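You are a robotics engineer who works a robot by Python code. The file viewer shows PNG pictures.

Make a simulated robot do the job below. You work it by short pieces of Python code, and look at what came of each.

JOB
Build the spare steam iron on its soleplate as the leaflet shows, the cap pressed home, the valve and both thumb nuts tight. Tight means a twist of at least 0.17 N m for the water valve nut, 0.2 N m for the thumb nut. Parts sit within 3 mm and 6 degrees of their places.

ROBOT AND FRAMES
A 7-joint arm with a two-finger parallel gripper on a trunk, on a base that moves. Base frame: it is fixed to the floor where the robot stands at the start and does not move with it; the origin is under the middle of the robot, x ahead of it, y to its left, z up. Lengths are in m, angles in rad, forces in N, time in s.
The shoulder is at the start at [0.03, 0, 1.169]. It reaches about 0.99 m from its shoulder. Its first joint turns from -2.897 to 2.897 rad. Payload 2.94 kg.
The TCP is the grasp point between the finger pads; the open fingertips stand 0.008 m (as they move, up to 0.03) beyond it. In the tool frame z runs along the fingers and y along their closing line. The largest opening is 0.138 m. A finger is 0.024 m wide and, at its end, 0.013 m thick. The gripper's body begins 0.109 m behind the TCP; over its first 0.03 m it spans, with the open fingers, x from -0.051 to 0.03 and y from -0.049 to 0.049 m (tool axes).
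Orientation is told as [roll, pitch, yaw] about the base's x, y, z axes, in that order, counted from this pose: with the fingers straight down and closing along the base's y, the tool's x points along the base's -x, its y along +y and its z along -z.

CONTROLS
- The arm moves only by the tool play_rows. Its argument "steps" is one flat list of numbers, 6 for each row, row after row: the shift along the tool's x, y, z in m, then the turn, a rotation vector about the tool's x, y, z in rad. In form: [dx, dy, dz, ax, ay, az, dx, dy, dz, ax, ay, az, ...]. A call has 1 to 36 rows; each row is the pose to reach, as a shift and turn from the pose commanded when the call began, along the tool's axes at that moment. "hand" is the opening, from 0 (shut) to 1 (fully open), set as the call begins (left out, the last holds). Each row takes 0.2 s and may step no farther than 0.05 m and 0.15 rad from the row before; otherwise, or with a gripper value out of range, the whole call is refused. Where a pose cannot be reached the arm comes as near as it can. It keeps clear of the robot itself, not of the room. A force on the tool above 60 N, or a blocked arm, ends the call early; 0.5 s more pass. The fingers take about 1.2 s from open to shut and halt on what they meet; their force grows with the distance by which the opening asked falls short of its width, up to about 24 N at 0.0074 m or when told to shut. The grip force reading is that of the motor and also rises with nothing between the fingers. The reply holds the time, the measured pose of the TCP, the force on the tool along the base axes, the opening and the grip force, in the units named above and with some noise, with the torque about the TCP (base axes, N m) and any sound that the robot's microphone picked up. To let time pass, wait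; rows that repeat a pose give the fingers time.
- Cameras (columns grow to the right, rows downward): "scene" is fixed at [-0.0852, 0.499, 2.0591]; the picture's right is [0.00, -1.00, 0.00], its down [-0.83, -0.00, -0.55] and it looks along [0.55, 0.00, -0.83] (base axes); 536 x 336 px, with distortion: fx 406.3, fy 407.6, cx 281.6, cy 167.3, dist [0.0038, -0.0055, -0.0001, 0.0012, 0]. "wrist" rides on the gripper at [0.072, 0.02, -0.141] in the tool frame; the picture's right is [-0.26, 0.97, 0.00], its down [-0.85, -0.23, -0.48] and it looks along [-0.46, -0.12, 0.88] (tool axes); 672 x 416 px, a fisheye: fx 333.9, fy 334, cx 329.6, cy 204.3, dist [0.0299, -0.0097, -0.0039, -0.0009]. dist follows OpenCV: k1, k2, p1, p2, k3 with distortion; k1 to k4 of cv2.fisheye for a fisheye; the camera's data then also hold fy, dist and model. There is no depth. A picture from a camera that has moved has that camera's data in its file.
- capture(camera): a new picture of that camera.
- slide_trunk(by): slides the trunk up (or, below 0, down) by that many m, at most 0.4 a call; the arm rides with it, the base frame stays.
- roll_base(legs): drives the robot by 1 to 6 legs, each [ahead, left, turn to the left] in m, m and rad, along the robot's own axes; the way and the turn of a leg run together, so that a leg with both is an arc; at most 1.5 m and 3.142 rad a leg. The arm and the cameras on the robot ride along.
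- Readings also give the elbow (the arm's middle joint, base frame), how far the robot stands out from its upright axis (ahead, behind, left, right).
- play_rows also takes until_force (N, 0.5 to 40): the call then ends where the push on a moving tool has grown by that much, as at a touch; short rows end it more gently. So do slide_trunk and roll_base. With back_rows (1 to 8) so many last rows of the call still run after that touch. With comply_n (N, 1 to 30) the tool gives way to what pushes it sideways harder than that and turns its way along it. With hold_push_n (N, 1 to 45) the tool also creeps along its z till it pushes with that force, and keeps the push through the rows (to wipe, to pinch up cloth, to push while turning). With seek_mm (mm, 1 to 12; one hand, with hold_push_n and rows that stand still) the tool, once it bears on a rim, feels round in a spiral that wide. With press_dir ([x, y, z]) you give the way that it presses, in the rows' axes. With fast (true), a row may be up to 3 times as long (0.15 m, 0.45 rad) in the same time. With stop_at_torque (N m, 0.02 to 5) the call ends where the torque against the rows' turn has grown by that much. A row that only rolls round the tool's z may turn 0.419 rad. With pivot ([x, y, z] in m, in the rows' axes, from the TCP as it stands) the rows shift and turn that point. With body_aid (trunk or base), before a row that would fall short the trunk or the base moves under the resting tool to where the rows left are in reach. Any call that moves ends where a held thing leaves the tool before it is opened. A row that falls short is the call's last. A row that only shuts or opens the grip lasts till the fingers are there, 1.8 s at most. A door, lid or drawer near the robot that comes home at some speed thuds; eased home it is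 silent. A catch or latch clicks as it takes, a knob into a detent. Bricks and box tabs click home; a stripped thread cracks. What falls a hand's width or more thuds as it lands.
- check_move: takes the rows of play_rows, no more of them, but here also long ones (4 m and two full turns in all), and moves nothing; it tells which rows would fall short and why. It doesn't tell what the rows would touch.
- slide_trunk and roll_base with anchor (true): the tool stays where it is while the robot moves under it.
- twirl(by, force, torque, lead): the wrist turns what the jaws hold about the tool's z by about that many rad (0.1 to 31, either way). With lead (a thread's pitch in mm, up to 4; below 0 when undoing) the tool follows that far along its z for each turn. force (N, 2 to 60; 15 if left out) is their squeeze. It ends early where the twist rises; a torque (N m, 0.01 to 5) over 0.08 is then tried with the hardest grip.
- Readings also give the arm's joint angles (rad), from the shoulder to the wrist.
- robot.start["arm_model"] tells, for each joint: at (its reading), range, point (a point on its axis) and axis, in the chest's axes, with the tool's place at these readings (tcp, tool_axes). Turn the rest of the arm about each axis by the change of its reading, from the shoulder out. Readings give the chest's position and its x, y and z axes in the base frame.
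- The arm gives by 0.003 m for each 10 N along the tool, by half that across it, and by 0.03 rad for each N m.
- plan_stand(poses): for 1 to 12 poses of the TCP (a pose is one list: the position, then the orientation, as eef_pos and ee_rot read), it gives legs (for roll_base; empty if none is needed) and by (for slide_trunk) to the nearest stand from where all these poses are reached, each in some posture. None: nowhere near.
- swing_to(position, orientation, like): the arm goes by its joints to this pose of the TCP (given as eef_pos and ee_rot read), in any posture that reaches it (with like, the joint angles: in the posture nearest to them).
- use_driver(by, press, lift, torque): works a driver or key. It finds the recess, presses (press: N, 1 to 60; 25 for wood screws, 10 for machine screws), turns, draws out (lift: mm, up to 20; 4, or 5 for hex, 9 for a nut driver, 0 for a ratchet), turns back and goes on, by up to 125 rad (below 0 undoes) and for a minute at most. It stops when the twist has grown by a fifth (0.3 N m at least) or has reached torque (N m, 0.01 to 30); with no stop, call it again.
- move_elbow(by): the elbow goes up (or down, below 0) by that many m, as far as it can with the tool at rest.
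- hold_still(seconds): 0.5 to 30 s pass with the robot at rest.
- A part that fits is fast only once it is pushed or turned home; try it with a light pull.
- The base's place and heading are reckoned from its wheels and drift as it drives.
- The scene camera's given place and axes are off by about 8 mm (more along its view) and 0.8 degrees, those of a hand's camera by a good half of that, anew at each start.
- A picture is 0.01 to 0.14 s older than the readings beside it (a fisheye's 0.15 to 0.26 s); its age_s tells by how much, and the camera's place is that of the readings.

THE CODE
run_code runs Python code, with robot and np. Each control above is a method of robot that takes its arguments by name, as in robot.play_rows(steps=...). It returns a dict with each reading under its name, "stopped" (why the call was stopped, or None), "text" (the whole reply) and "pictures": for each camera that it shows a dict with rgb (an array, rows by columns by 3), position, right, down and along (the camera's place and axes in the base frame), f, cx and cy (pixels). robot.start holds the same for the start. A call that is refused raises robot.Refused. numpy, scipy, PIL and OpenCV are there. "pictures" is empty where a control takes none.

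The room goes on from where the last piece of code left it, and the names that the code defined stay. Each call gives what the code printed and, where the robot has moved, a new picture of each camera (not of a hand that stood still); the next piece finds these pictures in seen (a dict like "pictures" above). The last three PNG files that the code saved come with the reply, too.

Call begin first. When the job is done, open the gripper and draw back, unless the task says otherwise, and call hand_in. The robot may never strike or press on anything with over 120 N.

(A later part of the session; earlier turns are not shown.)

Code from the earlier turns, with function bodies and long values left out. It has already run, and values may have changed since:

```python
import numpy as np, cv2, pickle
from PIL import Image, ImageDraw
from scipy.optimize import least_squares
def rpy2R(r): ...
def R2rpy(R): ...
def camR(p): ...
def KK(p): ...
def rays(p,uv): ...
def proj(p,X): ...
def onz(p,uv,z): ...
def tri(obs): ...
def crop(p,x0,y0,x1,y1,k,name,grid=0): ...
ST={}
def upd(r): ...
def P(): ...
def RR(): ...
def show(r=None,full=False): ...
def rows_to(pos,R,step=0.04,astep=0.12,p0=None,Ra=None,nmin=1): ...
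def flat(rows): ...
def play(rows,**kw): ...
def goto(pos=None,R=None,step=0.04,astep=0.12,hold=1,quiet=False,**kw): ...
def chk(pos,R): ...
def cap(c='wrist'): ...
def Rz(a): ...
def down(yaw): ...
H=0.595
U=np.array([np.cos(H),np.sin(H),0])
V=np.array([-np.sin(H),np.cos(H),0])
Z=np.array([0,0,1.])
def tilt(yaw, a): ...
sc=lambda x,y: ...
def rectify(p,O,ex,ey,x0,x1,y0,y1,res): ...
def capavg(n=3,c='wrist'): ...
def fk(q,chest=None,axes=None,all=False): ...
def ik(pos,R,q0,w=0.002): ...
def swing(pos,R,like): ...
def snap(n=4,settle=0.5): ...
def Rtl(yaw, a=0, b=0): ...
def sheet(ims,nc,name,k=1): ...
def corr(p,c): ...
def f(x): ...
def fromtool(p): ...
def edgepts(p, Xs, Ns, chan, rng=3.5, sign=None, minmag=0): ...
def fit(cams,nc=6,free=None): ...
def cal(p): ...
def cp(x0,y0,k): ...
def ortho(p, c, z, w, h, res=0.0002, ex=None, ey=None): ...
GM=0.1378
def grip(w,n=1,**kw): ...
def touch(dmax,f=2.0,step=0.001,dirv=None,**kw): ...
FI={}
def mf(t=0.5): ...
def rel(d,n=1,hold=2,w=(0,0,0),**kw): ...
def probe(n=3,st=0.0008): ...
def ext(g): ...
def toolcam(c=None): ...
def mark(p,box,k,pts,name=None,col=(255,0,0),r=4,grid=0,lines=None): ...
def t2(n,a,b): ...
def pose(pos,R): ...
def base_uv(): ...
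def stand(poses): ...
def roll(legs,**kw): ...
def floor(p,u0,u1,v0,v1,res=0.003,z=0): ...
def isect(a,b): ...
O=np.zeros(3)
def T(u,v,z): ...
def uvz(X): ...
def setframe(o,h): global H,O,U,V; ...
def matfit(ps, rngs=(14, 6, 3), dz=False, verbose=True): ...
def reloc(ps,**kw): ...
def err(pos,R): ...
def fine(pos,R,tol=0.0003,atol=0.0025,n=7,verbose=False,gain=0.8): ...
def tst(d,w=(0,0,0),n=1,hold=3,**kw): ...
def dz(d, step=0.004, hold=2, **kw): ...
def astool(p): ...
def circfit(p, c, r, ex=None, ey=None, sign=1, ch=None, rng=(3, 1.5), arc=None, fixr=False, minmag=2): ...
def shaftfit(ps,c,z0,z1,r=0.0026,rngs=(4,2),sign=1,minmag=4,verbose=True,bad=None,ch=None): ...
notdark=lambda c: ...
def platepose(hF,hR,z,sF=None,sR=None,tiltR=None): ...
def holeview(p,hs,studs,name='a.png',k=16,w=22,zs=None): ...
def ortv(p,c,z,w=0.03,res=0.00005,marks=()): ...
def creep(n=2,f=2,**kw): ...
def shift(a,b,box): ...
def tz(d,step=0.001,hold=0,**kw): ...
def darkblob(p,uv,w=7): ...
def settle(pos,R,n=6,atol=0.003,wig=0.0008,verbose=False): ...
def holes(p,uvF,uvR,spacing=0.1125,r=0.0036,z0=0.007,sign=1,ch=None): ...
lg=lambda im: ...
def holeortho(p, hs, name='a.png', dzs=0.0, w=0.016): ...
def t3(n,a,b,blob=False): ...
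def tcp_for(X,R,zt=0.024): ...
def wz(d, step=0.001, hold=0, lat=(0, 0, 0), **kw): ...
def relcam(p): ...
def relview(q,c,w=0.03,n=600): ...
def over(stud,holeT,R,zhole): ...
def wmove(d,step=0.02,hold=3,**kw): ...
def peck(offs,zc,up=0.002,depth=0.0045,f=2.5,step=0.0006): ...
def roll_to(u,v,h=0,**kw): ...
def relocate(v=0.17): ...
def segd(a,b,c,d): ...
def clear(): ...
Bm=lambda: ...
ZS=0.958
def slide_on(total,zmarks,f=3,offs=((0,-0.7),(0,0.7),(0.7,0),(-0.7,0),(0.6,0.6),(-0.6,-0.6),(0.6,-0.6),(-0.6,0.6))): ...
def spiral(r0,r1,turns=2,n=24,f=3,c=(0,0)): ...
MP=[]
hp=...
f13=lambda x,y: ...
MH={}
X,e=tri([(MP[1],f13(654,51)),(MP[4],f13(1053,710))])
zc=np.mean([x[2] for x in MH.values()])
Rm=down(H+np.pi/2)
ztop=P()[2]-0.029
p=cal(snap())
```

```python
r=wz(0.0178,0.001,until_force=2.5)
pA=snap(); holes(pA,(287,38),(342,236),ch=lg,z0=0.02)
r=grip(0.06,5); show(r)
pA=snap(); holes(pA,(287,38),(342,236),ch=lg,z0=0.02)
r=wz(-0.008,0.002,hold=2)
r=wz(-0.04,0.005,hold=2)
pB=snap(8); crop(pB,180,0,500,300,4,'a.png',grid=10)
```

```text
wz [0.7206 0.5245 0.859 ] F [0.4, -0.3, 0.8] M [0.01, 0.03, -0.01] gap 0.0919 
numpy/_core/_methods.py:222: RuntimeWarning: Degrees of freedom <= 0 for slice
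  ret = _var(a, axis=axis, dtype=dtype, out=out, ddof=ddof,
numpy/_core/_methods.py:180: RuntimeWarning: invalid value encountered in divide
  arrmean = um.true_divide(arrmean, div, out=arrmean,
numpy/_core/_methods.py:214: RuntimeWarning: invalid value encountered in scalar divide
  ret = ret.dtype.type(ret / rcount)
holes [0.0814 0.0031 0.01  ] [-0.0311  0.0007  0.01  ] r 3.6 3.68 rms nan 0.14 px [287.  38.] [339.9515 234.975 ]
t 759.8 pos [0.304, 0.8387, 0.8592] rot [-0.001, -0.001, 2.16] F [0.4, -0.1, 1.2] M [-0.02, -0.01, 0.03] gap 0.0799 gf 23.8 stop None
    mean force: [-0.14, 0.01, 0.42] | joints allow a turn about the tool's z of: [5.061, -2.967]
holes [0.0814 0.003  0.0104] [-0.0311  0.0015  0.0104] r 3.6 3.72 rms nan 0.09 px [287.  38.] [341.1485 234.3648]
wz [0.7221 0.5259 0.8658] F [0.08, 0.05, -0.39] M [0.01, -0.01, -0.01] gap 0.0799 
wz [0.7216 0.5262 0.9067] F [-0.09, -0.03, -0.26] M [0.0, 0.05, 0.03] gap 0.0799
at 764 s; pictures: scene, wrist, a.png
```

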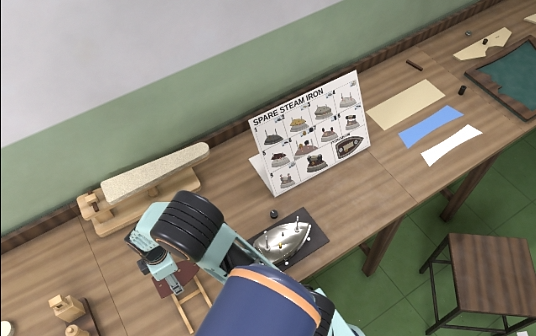

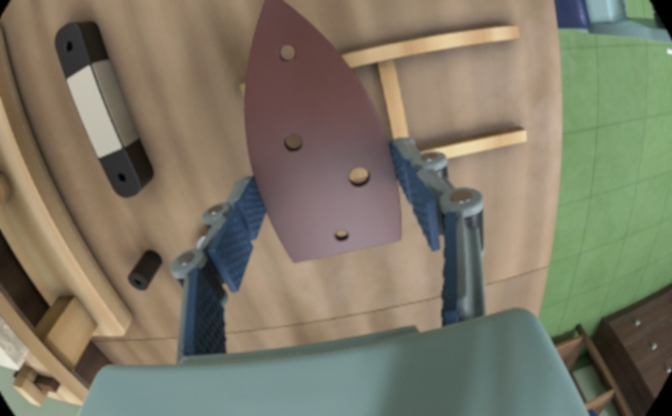

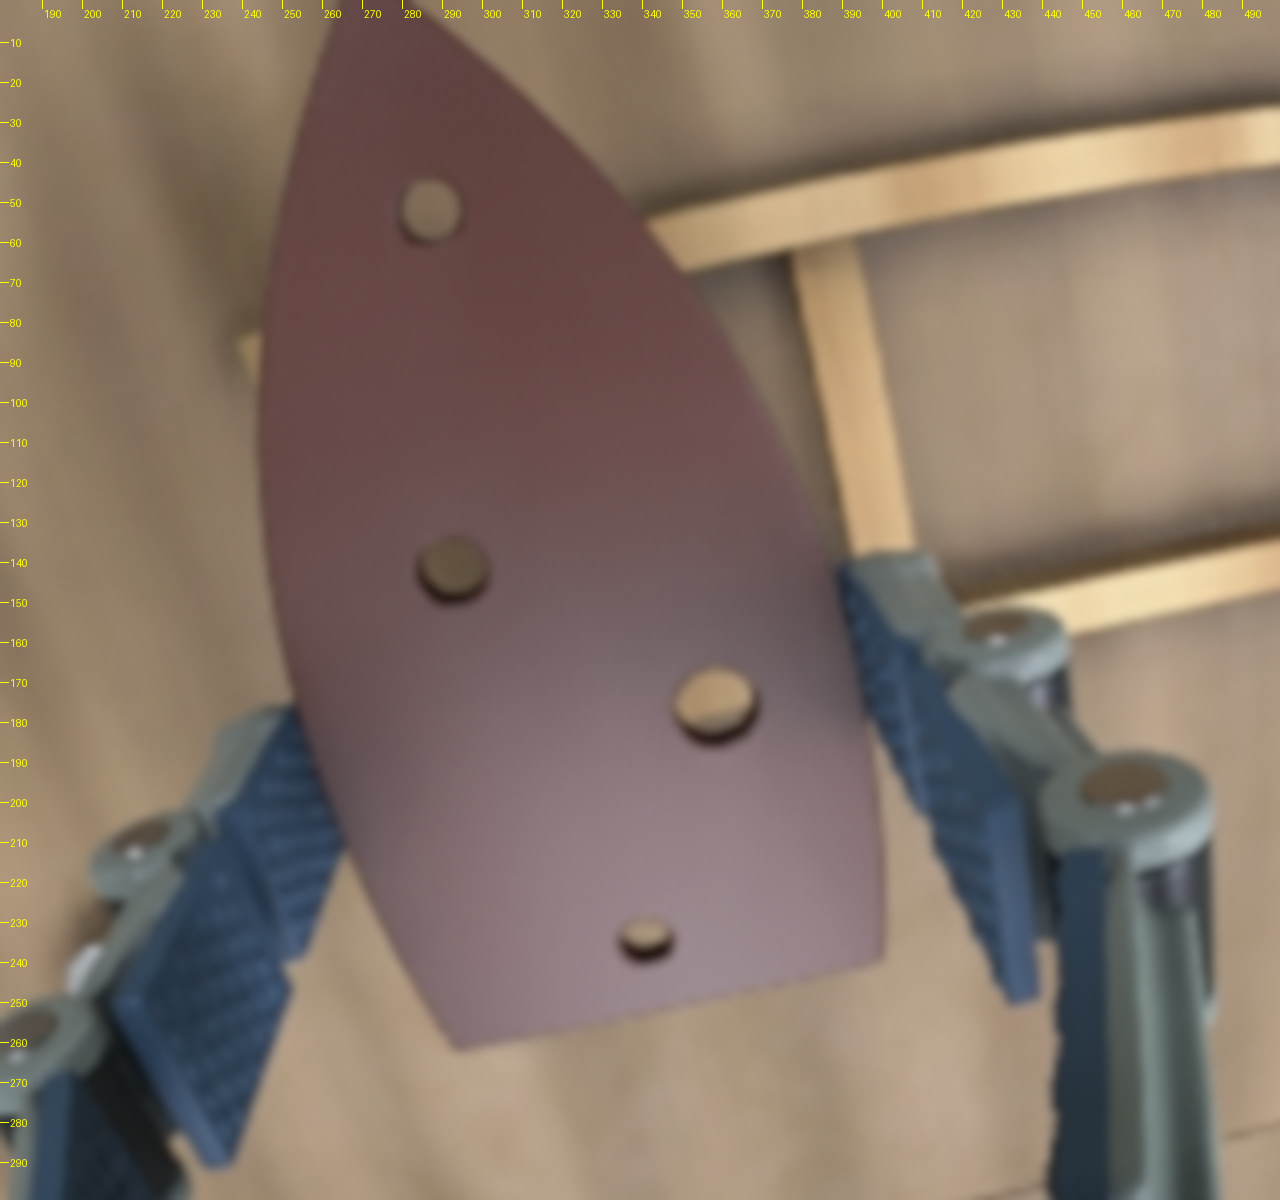

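```python
hF,hR=holes(pA,(287,52),(341,234.4),ch=lg,z0=0.02,r=0.004)
sF=np.array([0.6492,0.1273]); sR=np.array([0.6492,0.2398])
pos,Rp=platepose(hF,hR,ZS+hF[2]+0.005+0.004,sF,sR); print(uvz(pos))
wz(-0.11,0.01)
goto(pos+Z*0.025,Rp,step=0.025,quiet=True); settle(pos,Rp,n=5); print(ST['joint angles'])
p=cal(snap(8)); dd=P()[2]-hF[2]-ZS; print(dd,uvz(P())); holeortho(p,[hF,hR],dzs=dd,w=0.02)
```

```text
holes [ 0.0745 -0.0001  0.0207] [-0.038   0.0002  0.0207] r 3.08 3.95 rms 0.08 0.09 px [287.3718  52.3824] [341.1485 234.3655]
[0.6493 0.2018 0.9877]
wz [0.7203 0.5259 1.0159] F [0.4, -0.3, -1.2] M [0.01, 0.03, 0.0] gap 0.0799 
settled; rot err [ 2.5 -1.9 -2.4] res [ 0.27 -0.23  0.57]
[-0.106, 0.154, -0.522, 2.386, 0.124, 0.63, -2.072]
0.008163074664831904 [0.6489 0.2013 0.9869]
at 780 s; pictures: scene, wrist, a.png
```

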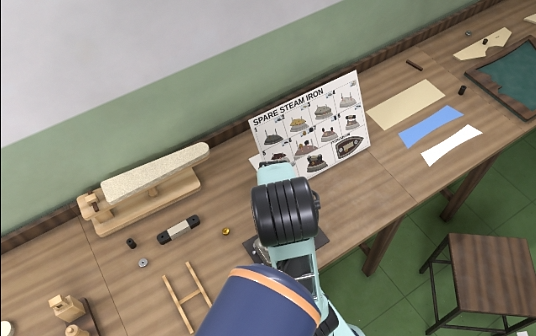

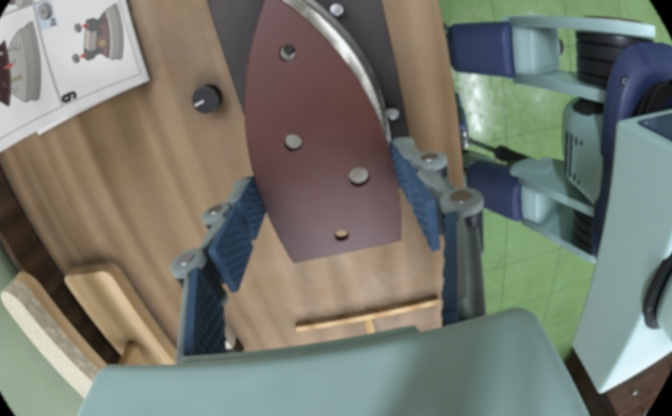

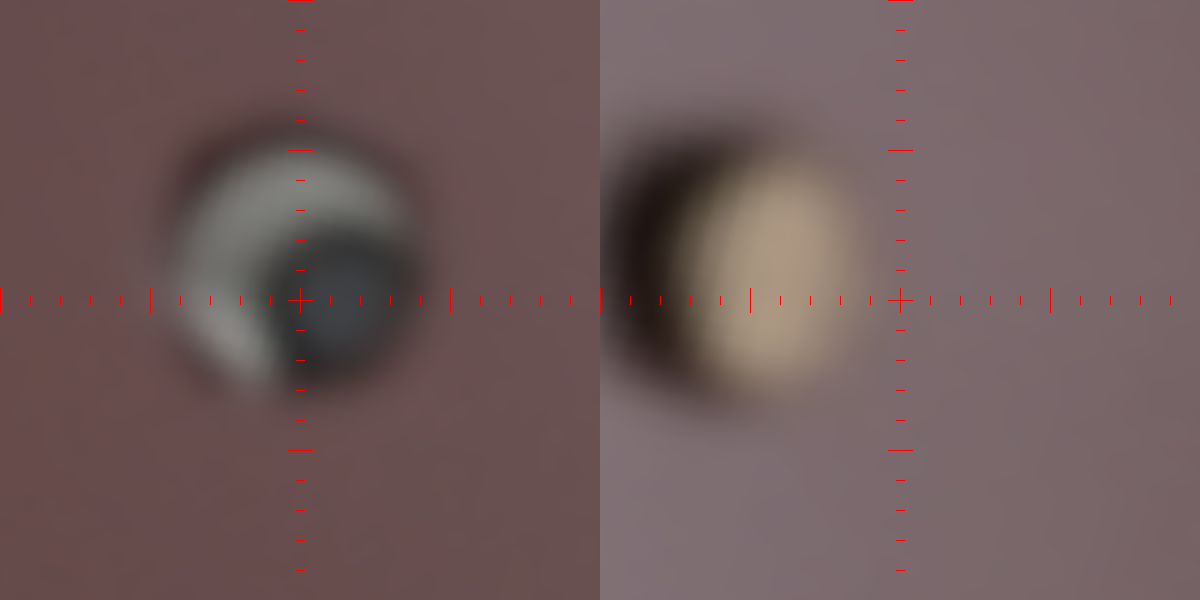

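```python
play([[0.0014,0.0002,0.001,0,0,0]]*3)
p=cal(snap(8)); i1=holeortho(p,[hF,hR],None,dzs=dd-0.001,w=0.02)
r=tz(0.009,0.0005,until_force=2.5); print(mf())
p=cal(snap(8)); i2=holeortho(p,[hF,hR],None,dzs=max(-0.002,P()[2]-hF[2]-ZS),w=0.02)
sheet(i1+i2,2,'a.png')
```

```text
tz [0.6484 0.2013 0.9776] F [0.9, -0.2, 0.0] M [-0.02, 0.03, -0.01] gap 0.0799 
[-0.08  0.14 -0.56]
at 786 s; pictures: scene, wrist, a.png
```

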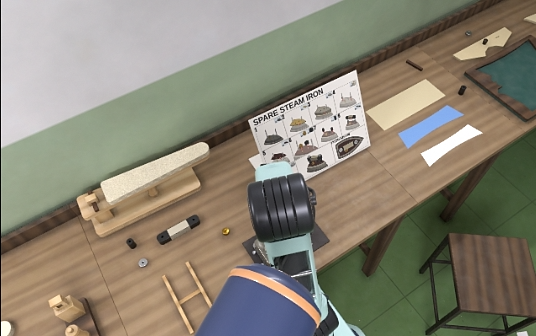

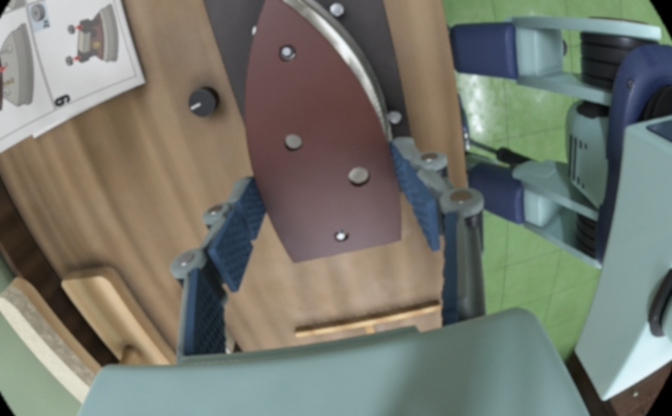

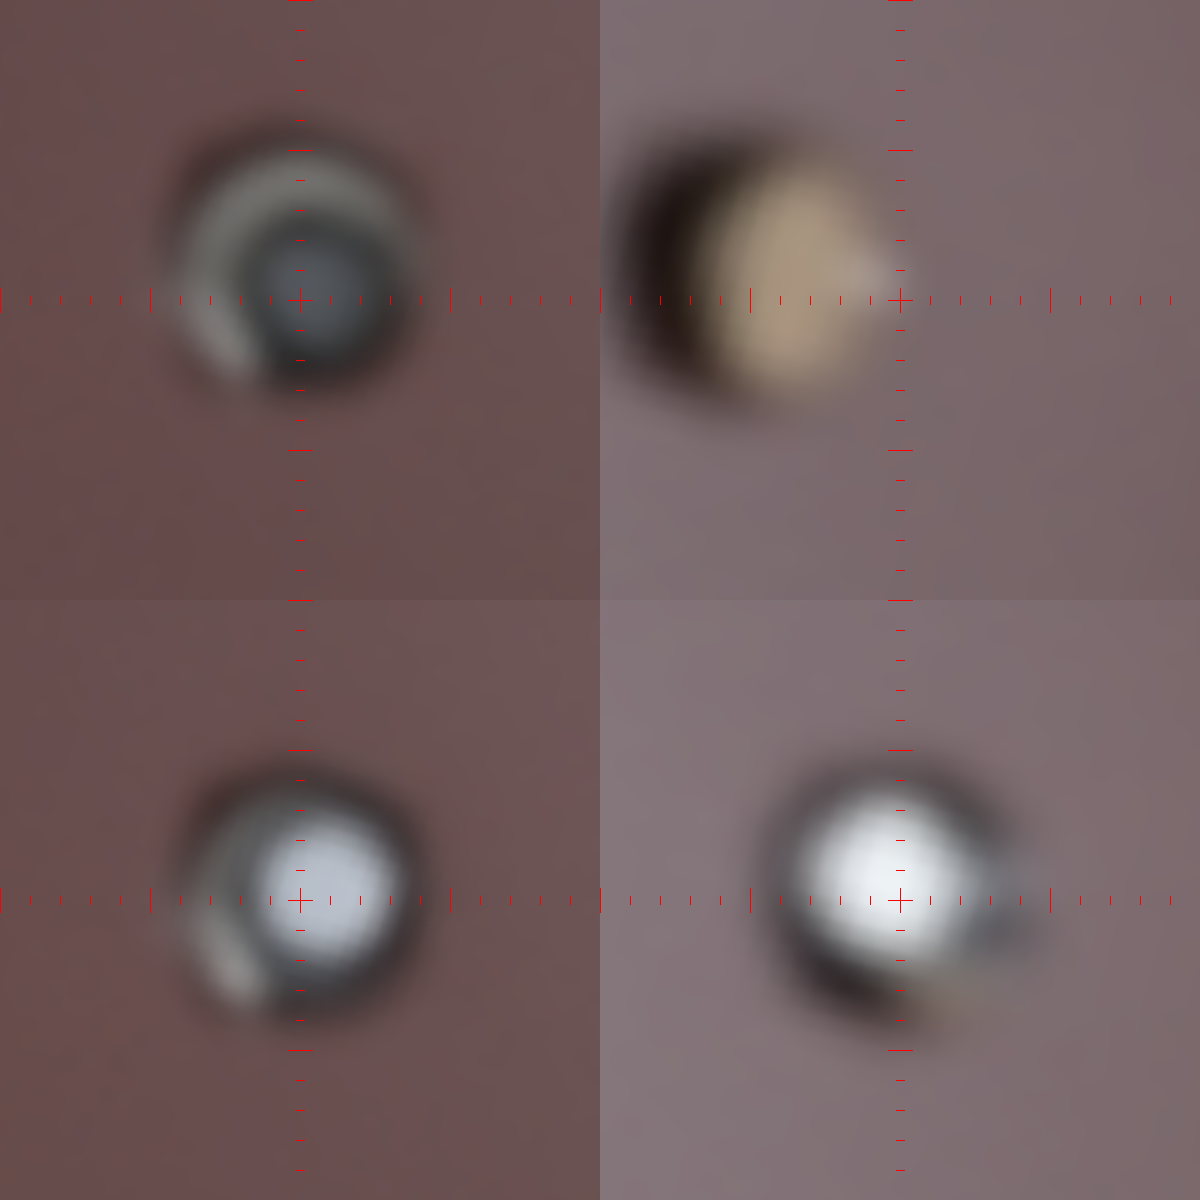

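```python
r=wz(0.022,0.001,lat=-V*0.0007+U*0.0004,until_force=3)
if not r['stopped']: r=wz(0.033,0.002,until_force=3)
if not r['stopped']: r=wz(0.016,0.0007,until_force=3)
if not r['stopped']: r=wz(0.012,0.0005,until_force=3)
print(mf(),ST['moment'],ST['joint angles'])
p=cal(snap(4)); crop(p,180,0,500,300,4,'a.png')
```

```text
wz [0.6488 0.1998 0.9569] F [-0.6, 0.6, -0.7] M [0.04, -0.01, -0.03] gap 0.0799 
wz [0.6498 0.2008 0.923 ] F [0.2, 0.2, -1.0] M [0.03, 0.01, -0.04] gap 0.0799 
wz [0.65   0.2008 0.9079] F [0.4, 0.7, -0.8] M [0.03, 0.01, 0.0] gap 0.0799 
wz [0.6489 0.2004 0.9021] F [-0.2, 0.7, -0.4] M [0.01, 0.02, 0.03] gap 0.0799 stopped in row 13: the force on the tool changed by as much 
[-0.11  0.26  0.57] [0.01, 0.02, 0.0] [0.077, 0.403, -0.34, 2.421, 0.368, 0.363, -2.302]
at 803 s; pictures: scene, wrist, a.png
```

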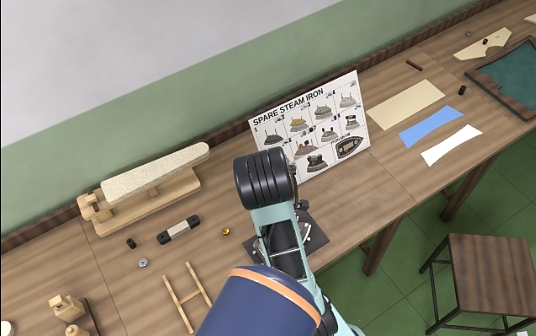

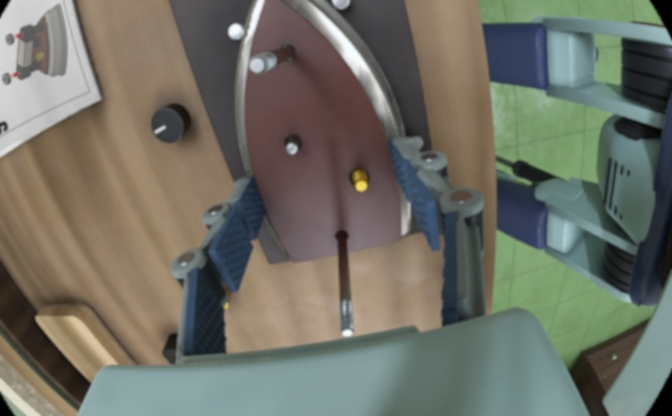

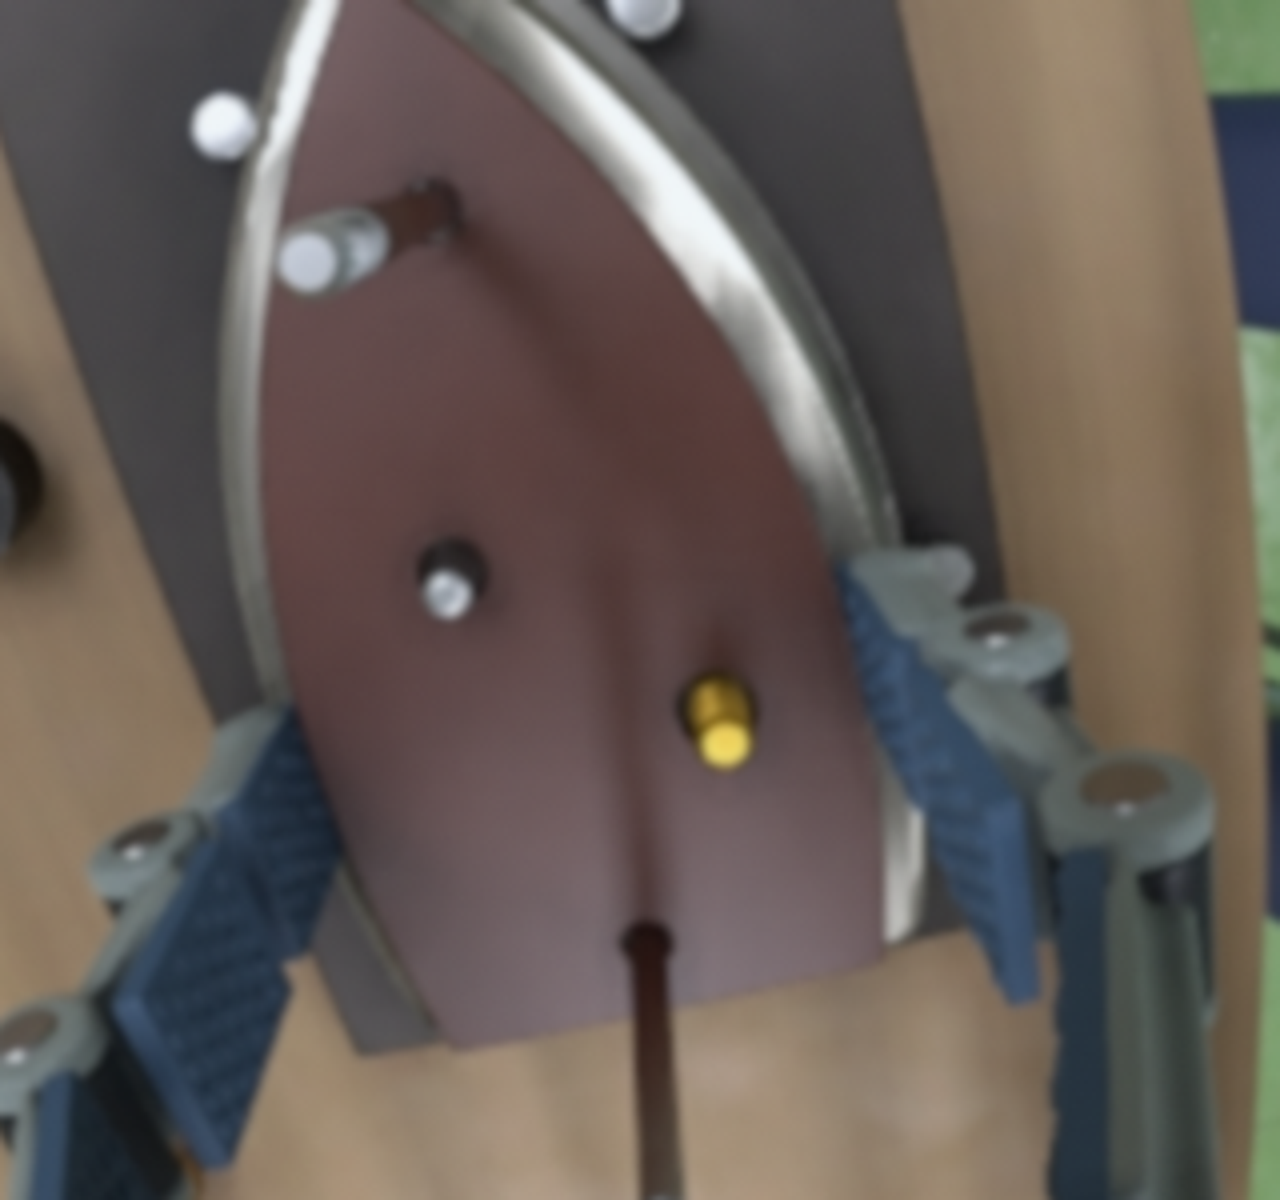

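```python
r=tz(0.002,0.001,hold=3)
r=tz(-0.0015,0.0015,hold=2)
grip(0.1,4); wz(-0.12,0.01)
grip(GM)
Rs=Rtl(H+np.pi,0.55)
print(chk(T(0.80,0.19,1.02),Rtl(H+2.4,0.0)))
goto(T(0.76,0.36,1.03),down(H+0.3),astep=0.14,quiet=True)
goto(T(0.72,0.38,0.96),Rtl(H-np.pi/2-0.3,0.5),astep=0.14); print(ST['joint angles'])
V1=cal(snap(8)); crop(V1,150,0,520,300,4,'a.png')
```

```text
tz [0.6489 0.2004 0.902 ] F [-0.52, 0.19, 6.24] M [0.02, 0.05, 0.02] gap 0.0799 
tz [0.6489 0.2004 0.9021] F [-0.57, -0.15, 2.91] M [-0.03, -0.02, -0.03] gap 0.0799 
wz [0.6492 0.2001 1.0217] F [-0.7, -0.3, 0.4] M [0.0, 0.02, 0.02] gap 0.1004 
every row is in reach
t 815.8 pos [0.3847, 0.7178, 0.9596] rot [0.003, -0.504, -1.282] F [-0.5, -0.6, -0.2] M [0.0, 0.01, 0.0] gap 0.1378 gf 0.1 stop None
    joints allow a turn about the tool's z of: [1.745, -6.283]
[-1.162, 0.771, -0.939, 1.995, 0.229, 0.958, 2.009]
at 816 s; pictures: scene, wrist, a.png
```

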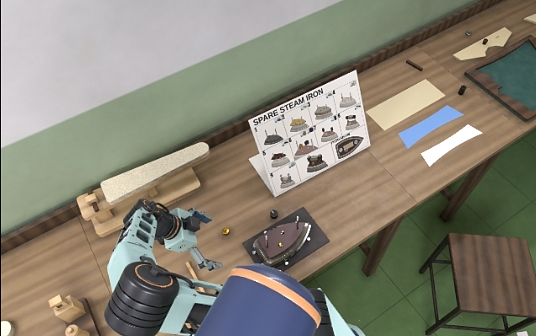

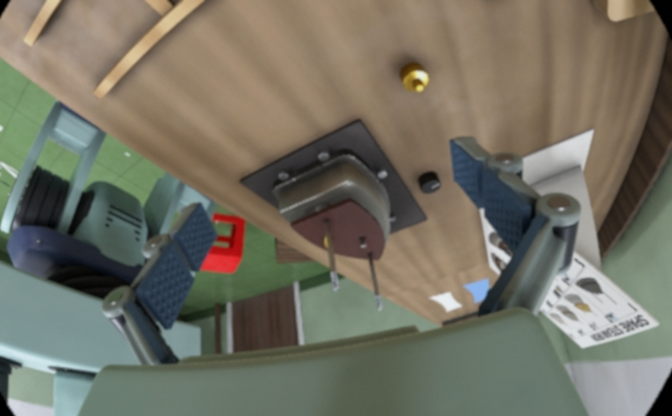

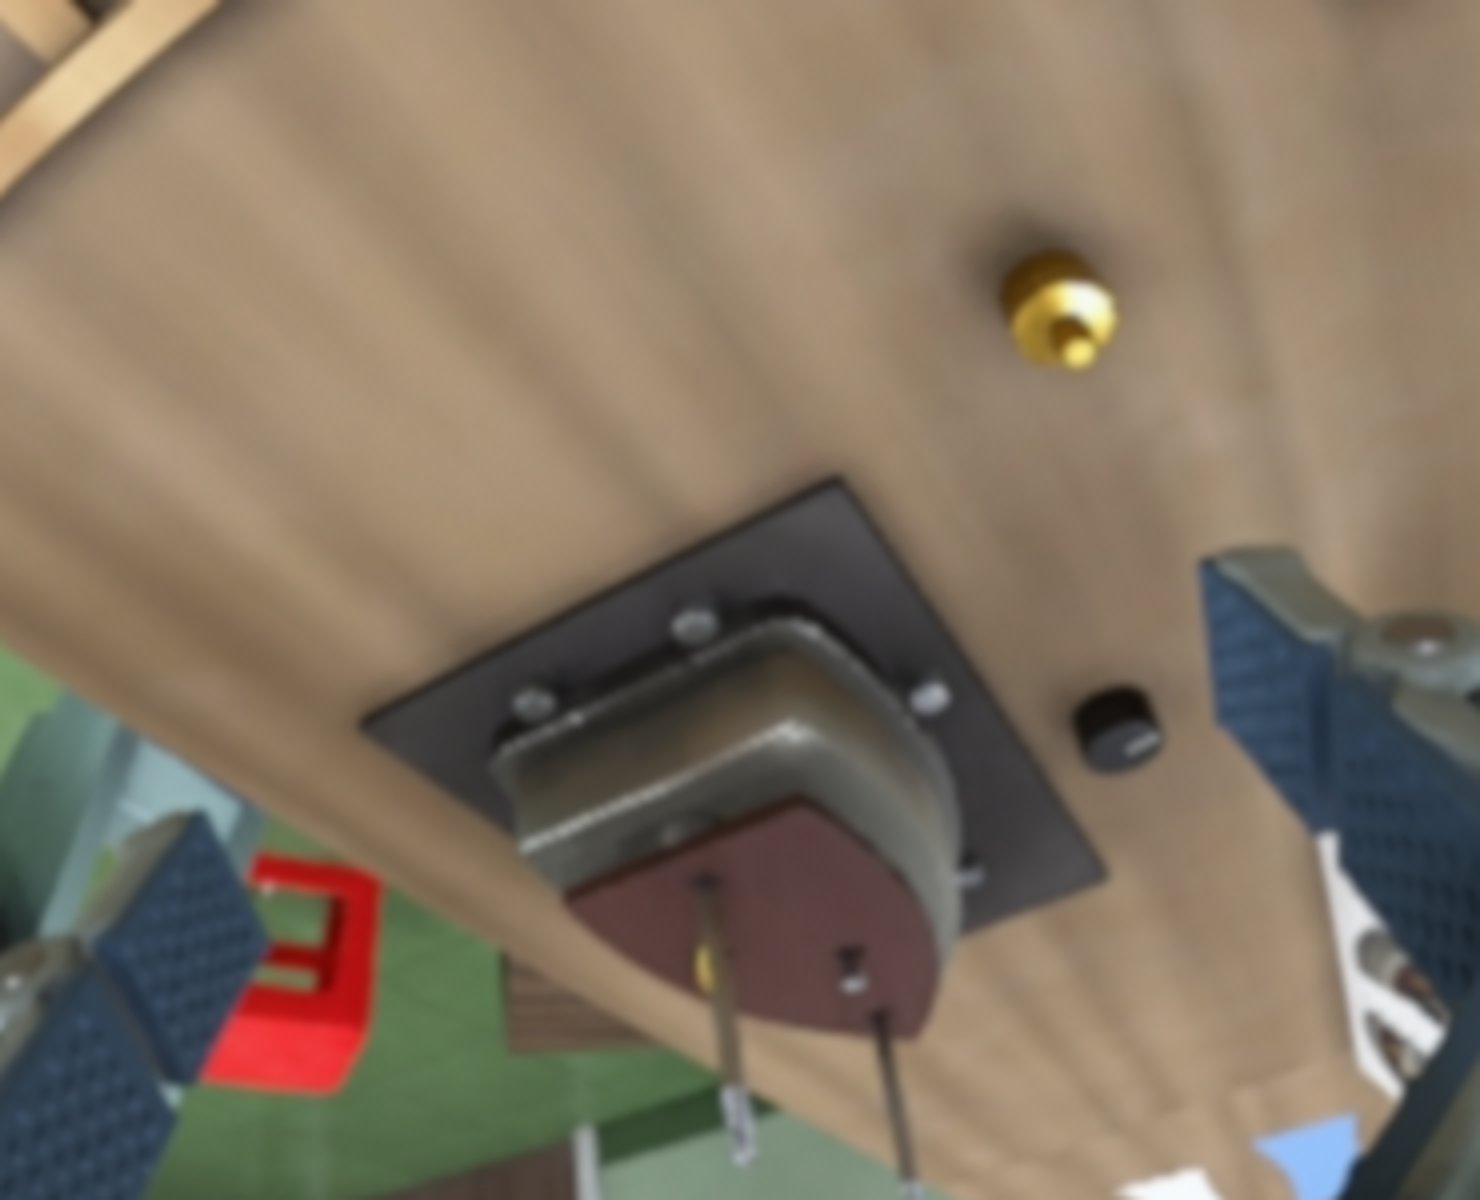

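```python
crop(FI[0.03],190,130,470,370,5,'a.png',grid=10)
goto(T(0.78,0.33,0.95),down(H+0.0),astep=0.14,quiet=True)
N1=cal(snap(6))
goto(T(0.74,0.30,0.90),Rtl(H,0.25),astep=0.14,quiet=True)
N2=cal(snap(6))
c1=proj(N1,T(0.79,0.305,0.83))[0].astype(int); c2=proj(N2,T(0.79,0.305,0.83))[0].astype(int); print(c1,c2)
crop(N1,c1[0]-40,max(0,c1[1]-40),c1[0]+40,max(0,c1[1]-40)+80,9,'b.png',grid=10)
crop(N2,c2[0]-40,c2[1]-40,c2[0]+40,c2[1]+40,9,'c.png',grid=10)
```

```text
[301 147] [337 182]
at 821 s; pictures: scene, wrist, a.png, b.png, c.png
```

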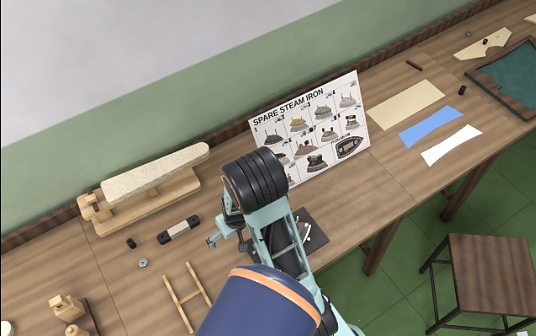

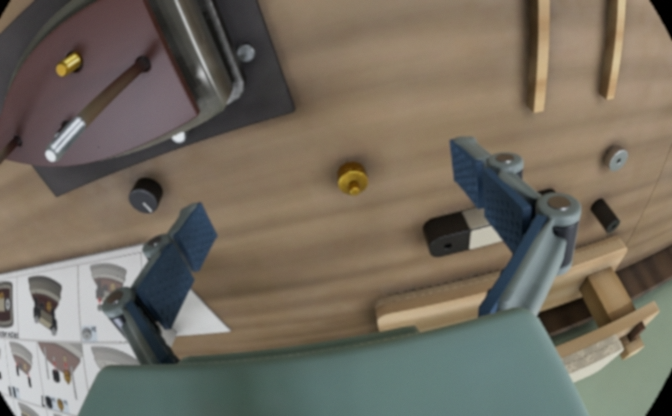

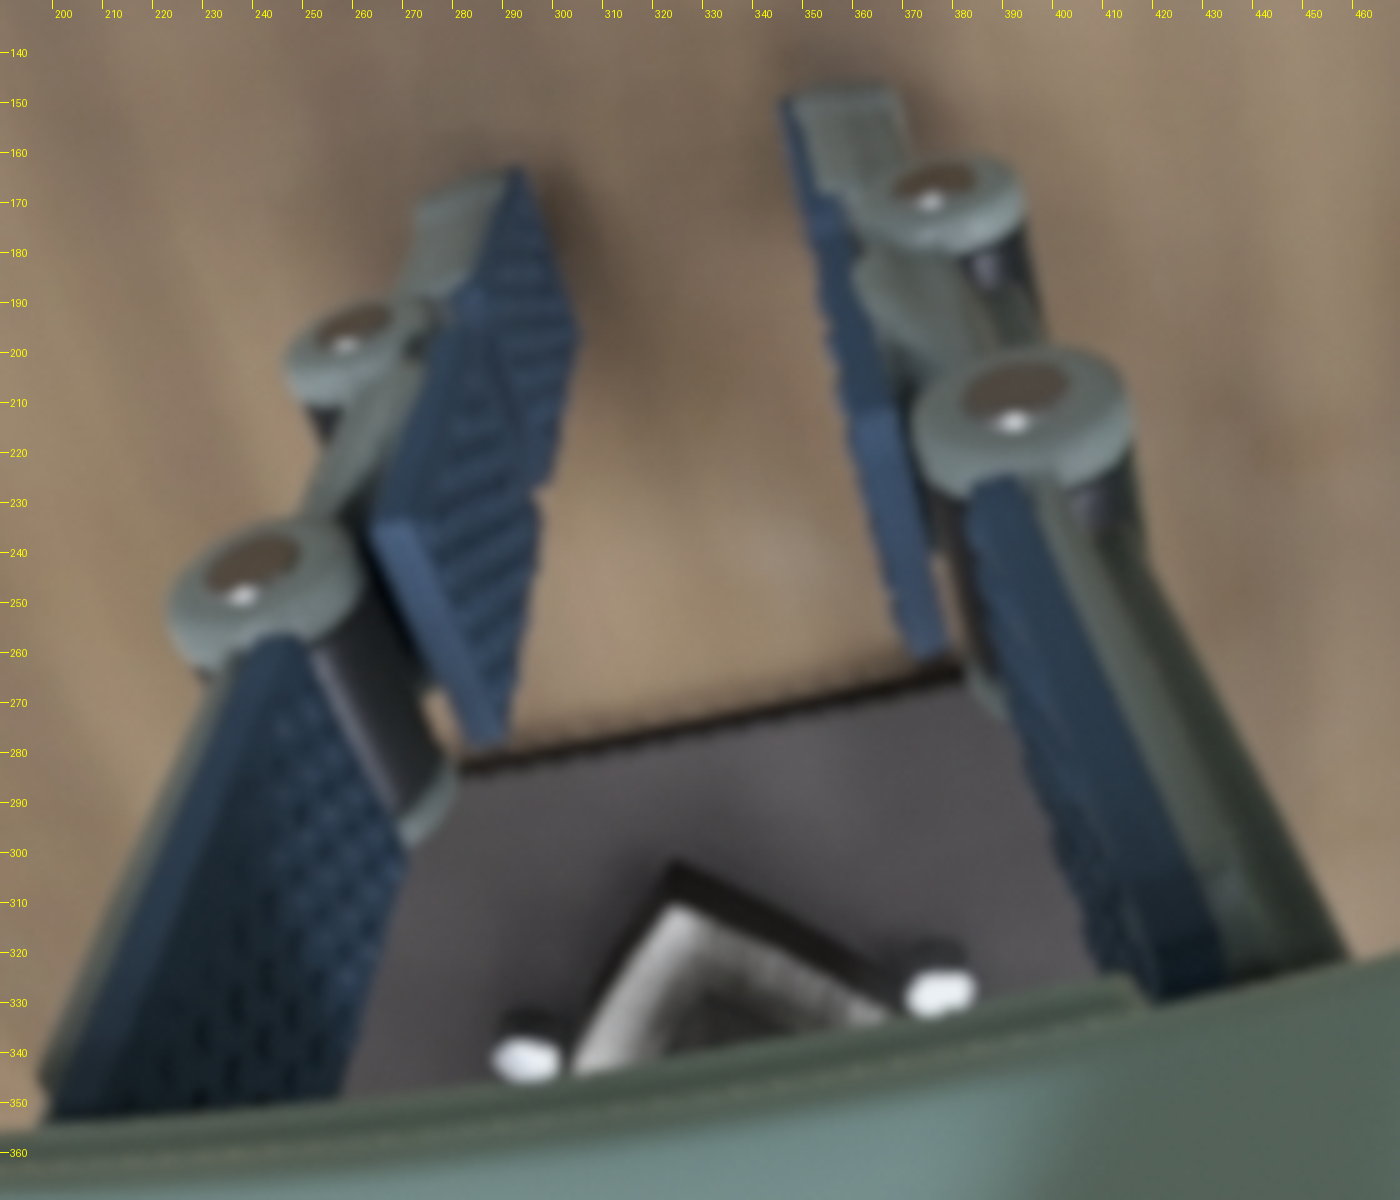

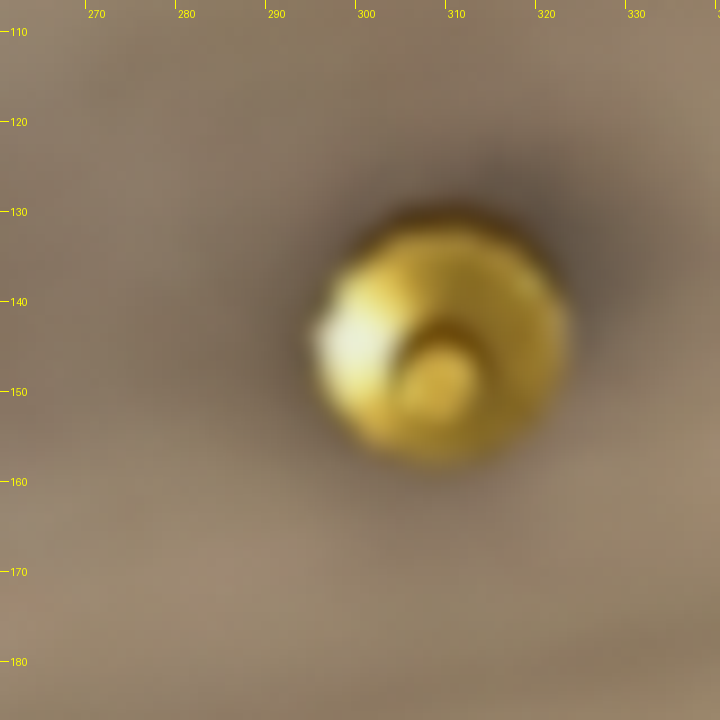

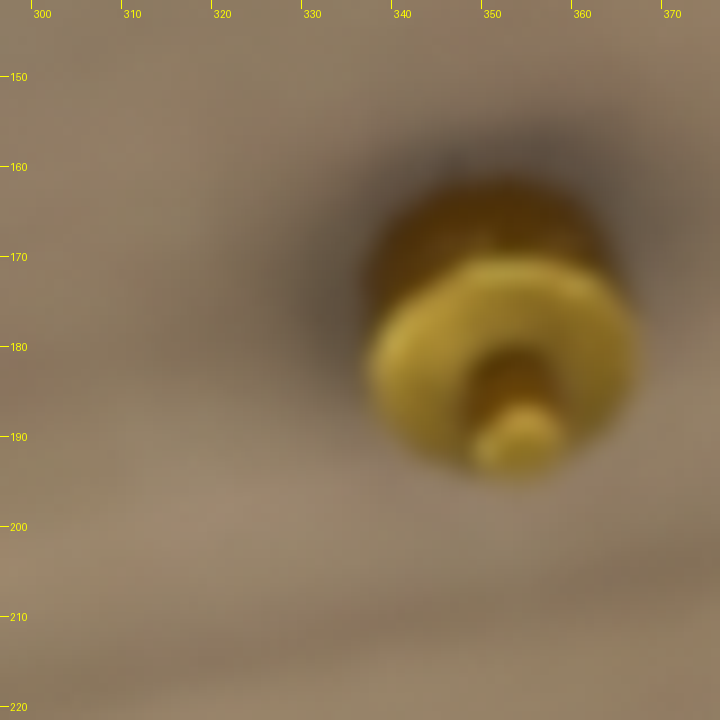

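```python
k5=cp(190,130,5); tc=toolcam()
def sym(l,r):
    so=least_squares(lambda x:np.r_[proj(tc,[x[0],-x[1],x[2]])[0]-k5(*l),proj(tc,x)[0]-k5(*r)],[0.015,0.03,0.0]); return so.x,so.fun.round(1)
print('knuckle1',sym((352,323),(933,183))); print('knuckle2',sym((252,565),(1015,392)))
print('k1 outer',sym((286,365),(1025,195))); print('k2 outer',sym((168,605),(1132,395)))
print('tip outer',sym((415,205),(897,90))); print('pad2 top',sym((400,522),(850,410)))
b9=cp(261,107,9); c9=cp(297,142,9)
for n,a,b in (('nip',(440,382),(520,446)),('top',(443,346),(503,366))):
    X,e=tri([(N1,b9(*a)),(N2,c9(*b))]); print(n,uvz(X),np.ravel(e))
yel=lambda im:im[...,0]-im[...,2]
print(circfit(N1,X,0.011,sign=-1,ch=yel))
Image.fromarray(np.hstack([ortv(N1,uvz(X)[:2],X[2],0.05,0.00008),ortv(N2,uvz(X)[:2],X[2],0.05,0.00008)])).save('a.png'); BN=X.copy()
```

```text
knuckle1 (array([ 0.0152,  0.0288, -0.0096]), array([-0. , -0.1,  0. ,  0.1]))
knuckle2 (array([ 0.0152,  0.0297, -0.0496]), array([-0.1, -0.5,  0.1,  0.5]))
k1 outer (array([ 0.0121,  0.0371, -0.0094]), array([ 0.1,  0.5, -0.1, -0.4]))
k2 outer (array([ 0.013 ,  0.0381, -0.0497]), array([-0., -0.,  0.,  0.]))
tip outer (array([0.0122, 0.0286, 0.0253]), array([ 0.1,  0.3, -0.1, -0.3]))
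pad2 top (array([ 0.0152,  0.0177, -0.0473]), array([-0.3, -1.2,  0.3,  1.2]))
nip [0.786  0.3154 0.849 ] [ 1.4 -0.7 -1.6  0.8]
top [0.7861 0.3152 0.8387] [ 1.4 -0.7 -1.6  0.9]
(array([0.476 , 0.7001, 0.8387]), np.float64(0.011448583473870877), 0.33, 45)
at 821 s; pictures: a.png
```

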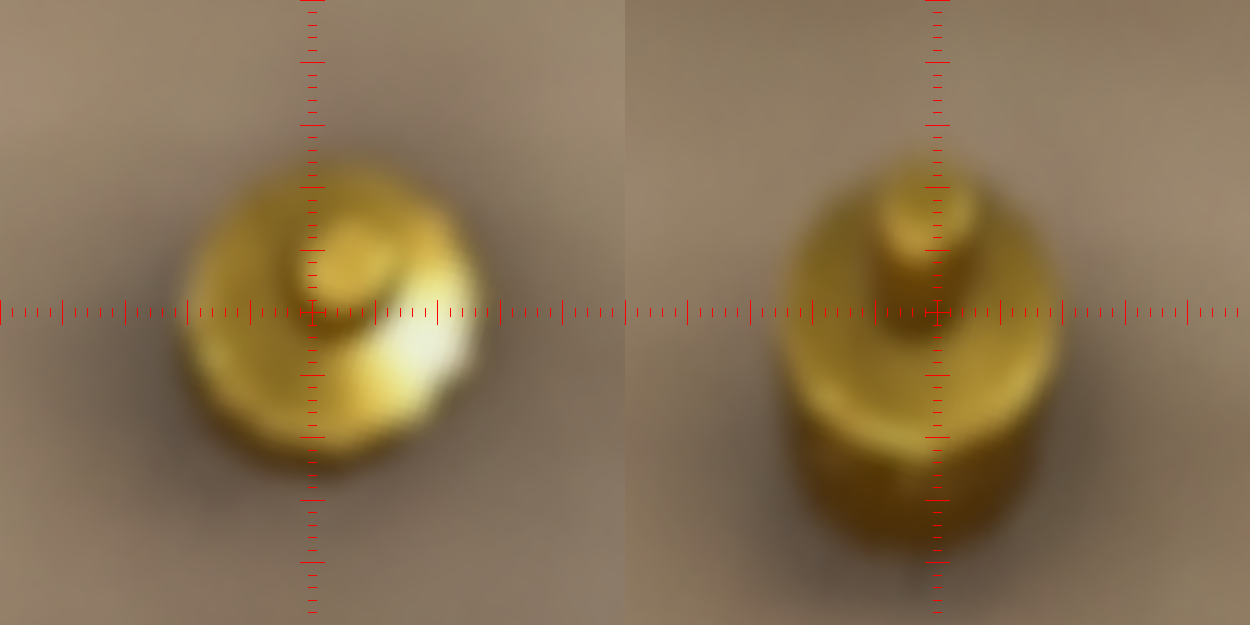

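```python
goto(T(0.78,0.33,1.08),down(H),quiet=True)
roll_to(0.268,0.31)
relocate()
Rn=down(H+1.9)
goto(T(0.787,0.315,1.0),Rn,astep=0.14,quiet=True); grip(0.04)
goto(T(0.787,0.375,0.89),Rn,step=0.02,quiet=True); n1=cal(snap(6))
goto(T(0.787,0.315,0.885),Rn,step=0.02,quiet=True); n2=cal(snap(6)); print(ST['joint angles'])
Image.fromarray(np.hstack([ortv(q,(0.787,0.315),0.8325,0.05,0.00008) for q in (n1,n2)])).save('a.png')
```

```text
dt 1.1 [0.27   0.305  0.0112] None [0.5, 0.283, 0.288, 0.283]
mat: du,dv mm [-0.01 -1.35] dth -0.0025 dz 0.51 n [60 59 60 60] rms 0.33
mat: du,dv mm [-0.02 -1.4 ] dth -0.0026 dz 0.0 n [60 59 60 60] rms 0.34
[0.2694 0.3054 0.0137]
[0.079, 0.705, 0.106, 1.826, -0.122, 0.616, -1.787]
at 836 s; pictures: scene, wrist, a.png
```

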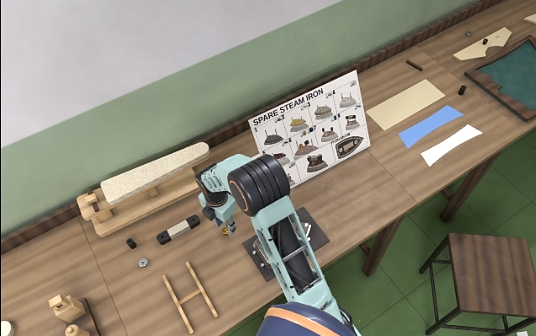

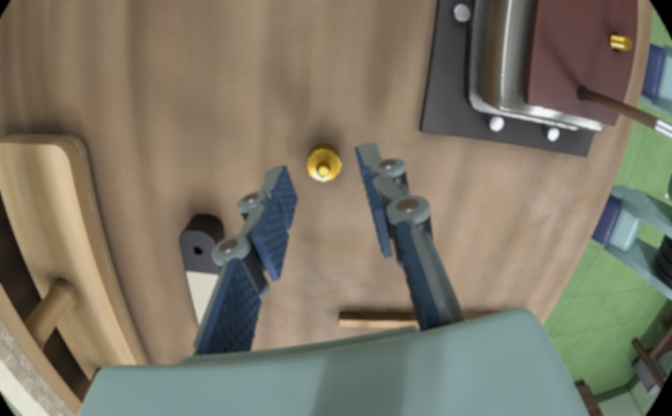

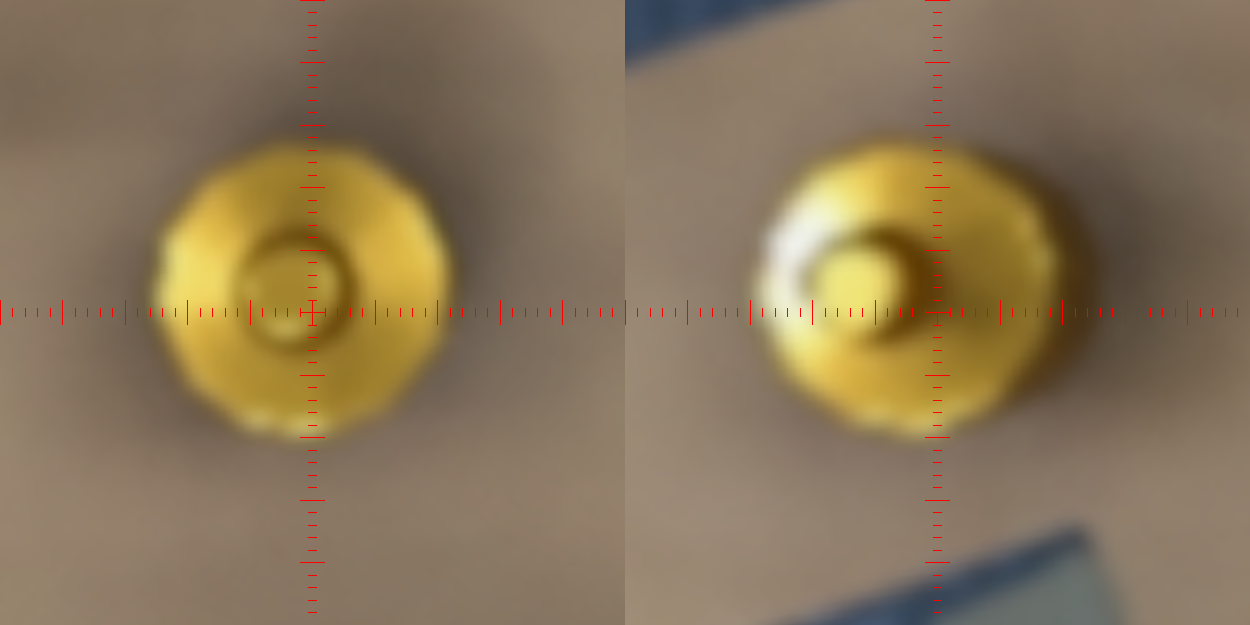

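```python
d=T(0.7888,0.3174,0)-n2['tp']; d[2]=0; print(uvz(d+O))
grip(0.034)
wz(0.025,0.003,lat=d,hold=2)
r=wz(0.014,0.0007,until_force=2.5); zt2=P()[2]
wz(-0.002,hold=3)
n3=snap(8); q=relcam(n3); zb=-0.029-0.002
sheet([relview(q,[0,0,zb+0.013],0.04),relview(q,[0,0,zb],0.04)],2,'a.png')
```

```text
[0.001  0.0032 0.    ]
wz [0.7869 0.3176 0.8608] F [0.6, 0.0, -0.2] M [0.03, 0.02, 0.0] gap 0.0343 
wz [0.7867 0.316  0.8492] F [-0.3, -0.1, 0.8] M [-0.02, 0.02, 0.04] gap 0.0343 stopped in row 19: the force on the tool changed by as much 
wz [0.7871 0.3168 0.8524] F [0.14, -0.35, 0.05] M [0.0, 0.02, 0.04] gap 0.0343
at 845 s; pictures: scene, wrist, a.png
```

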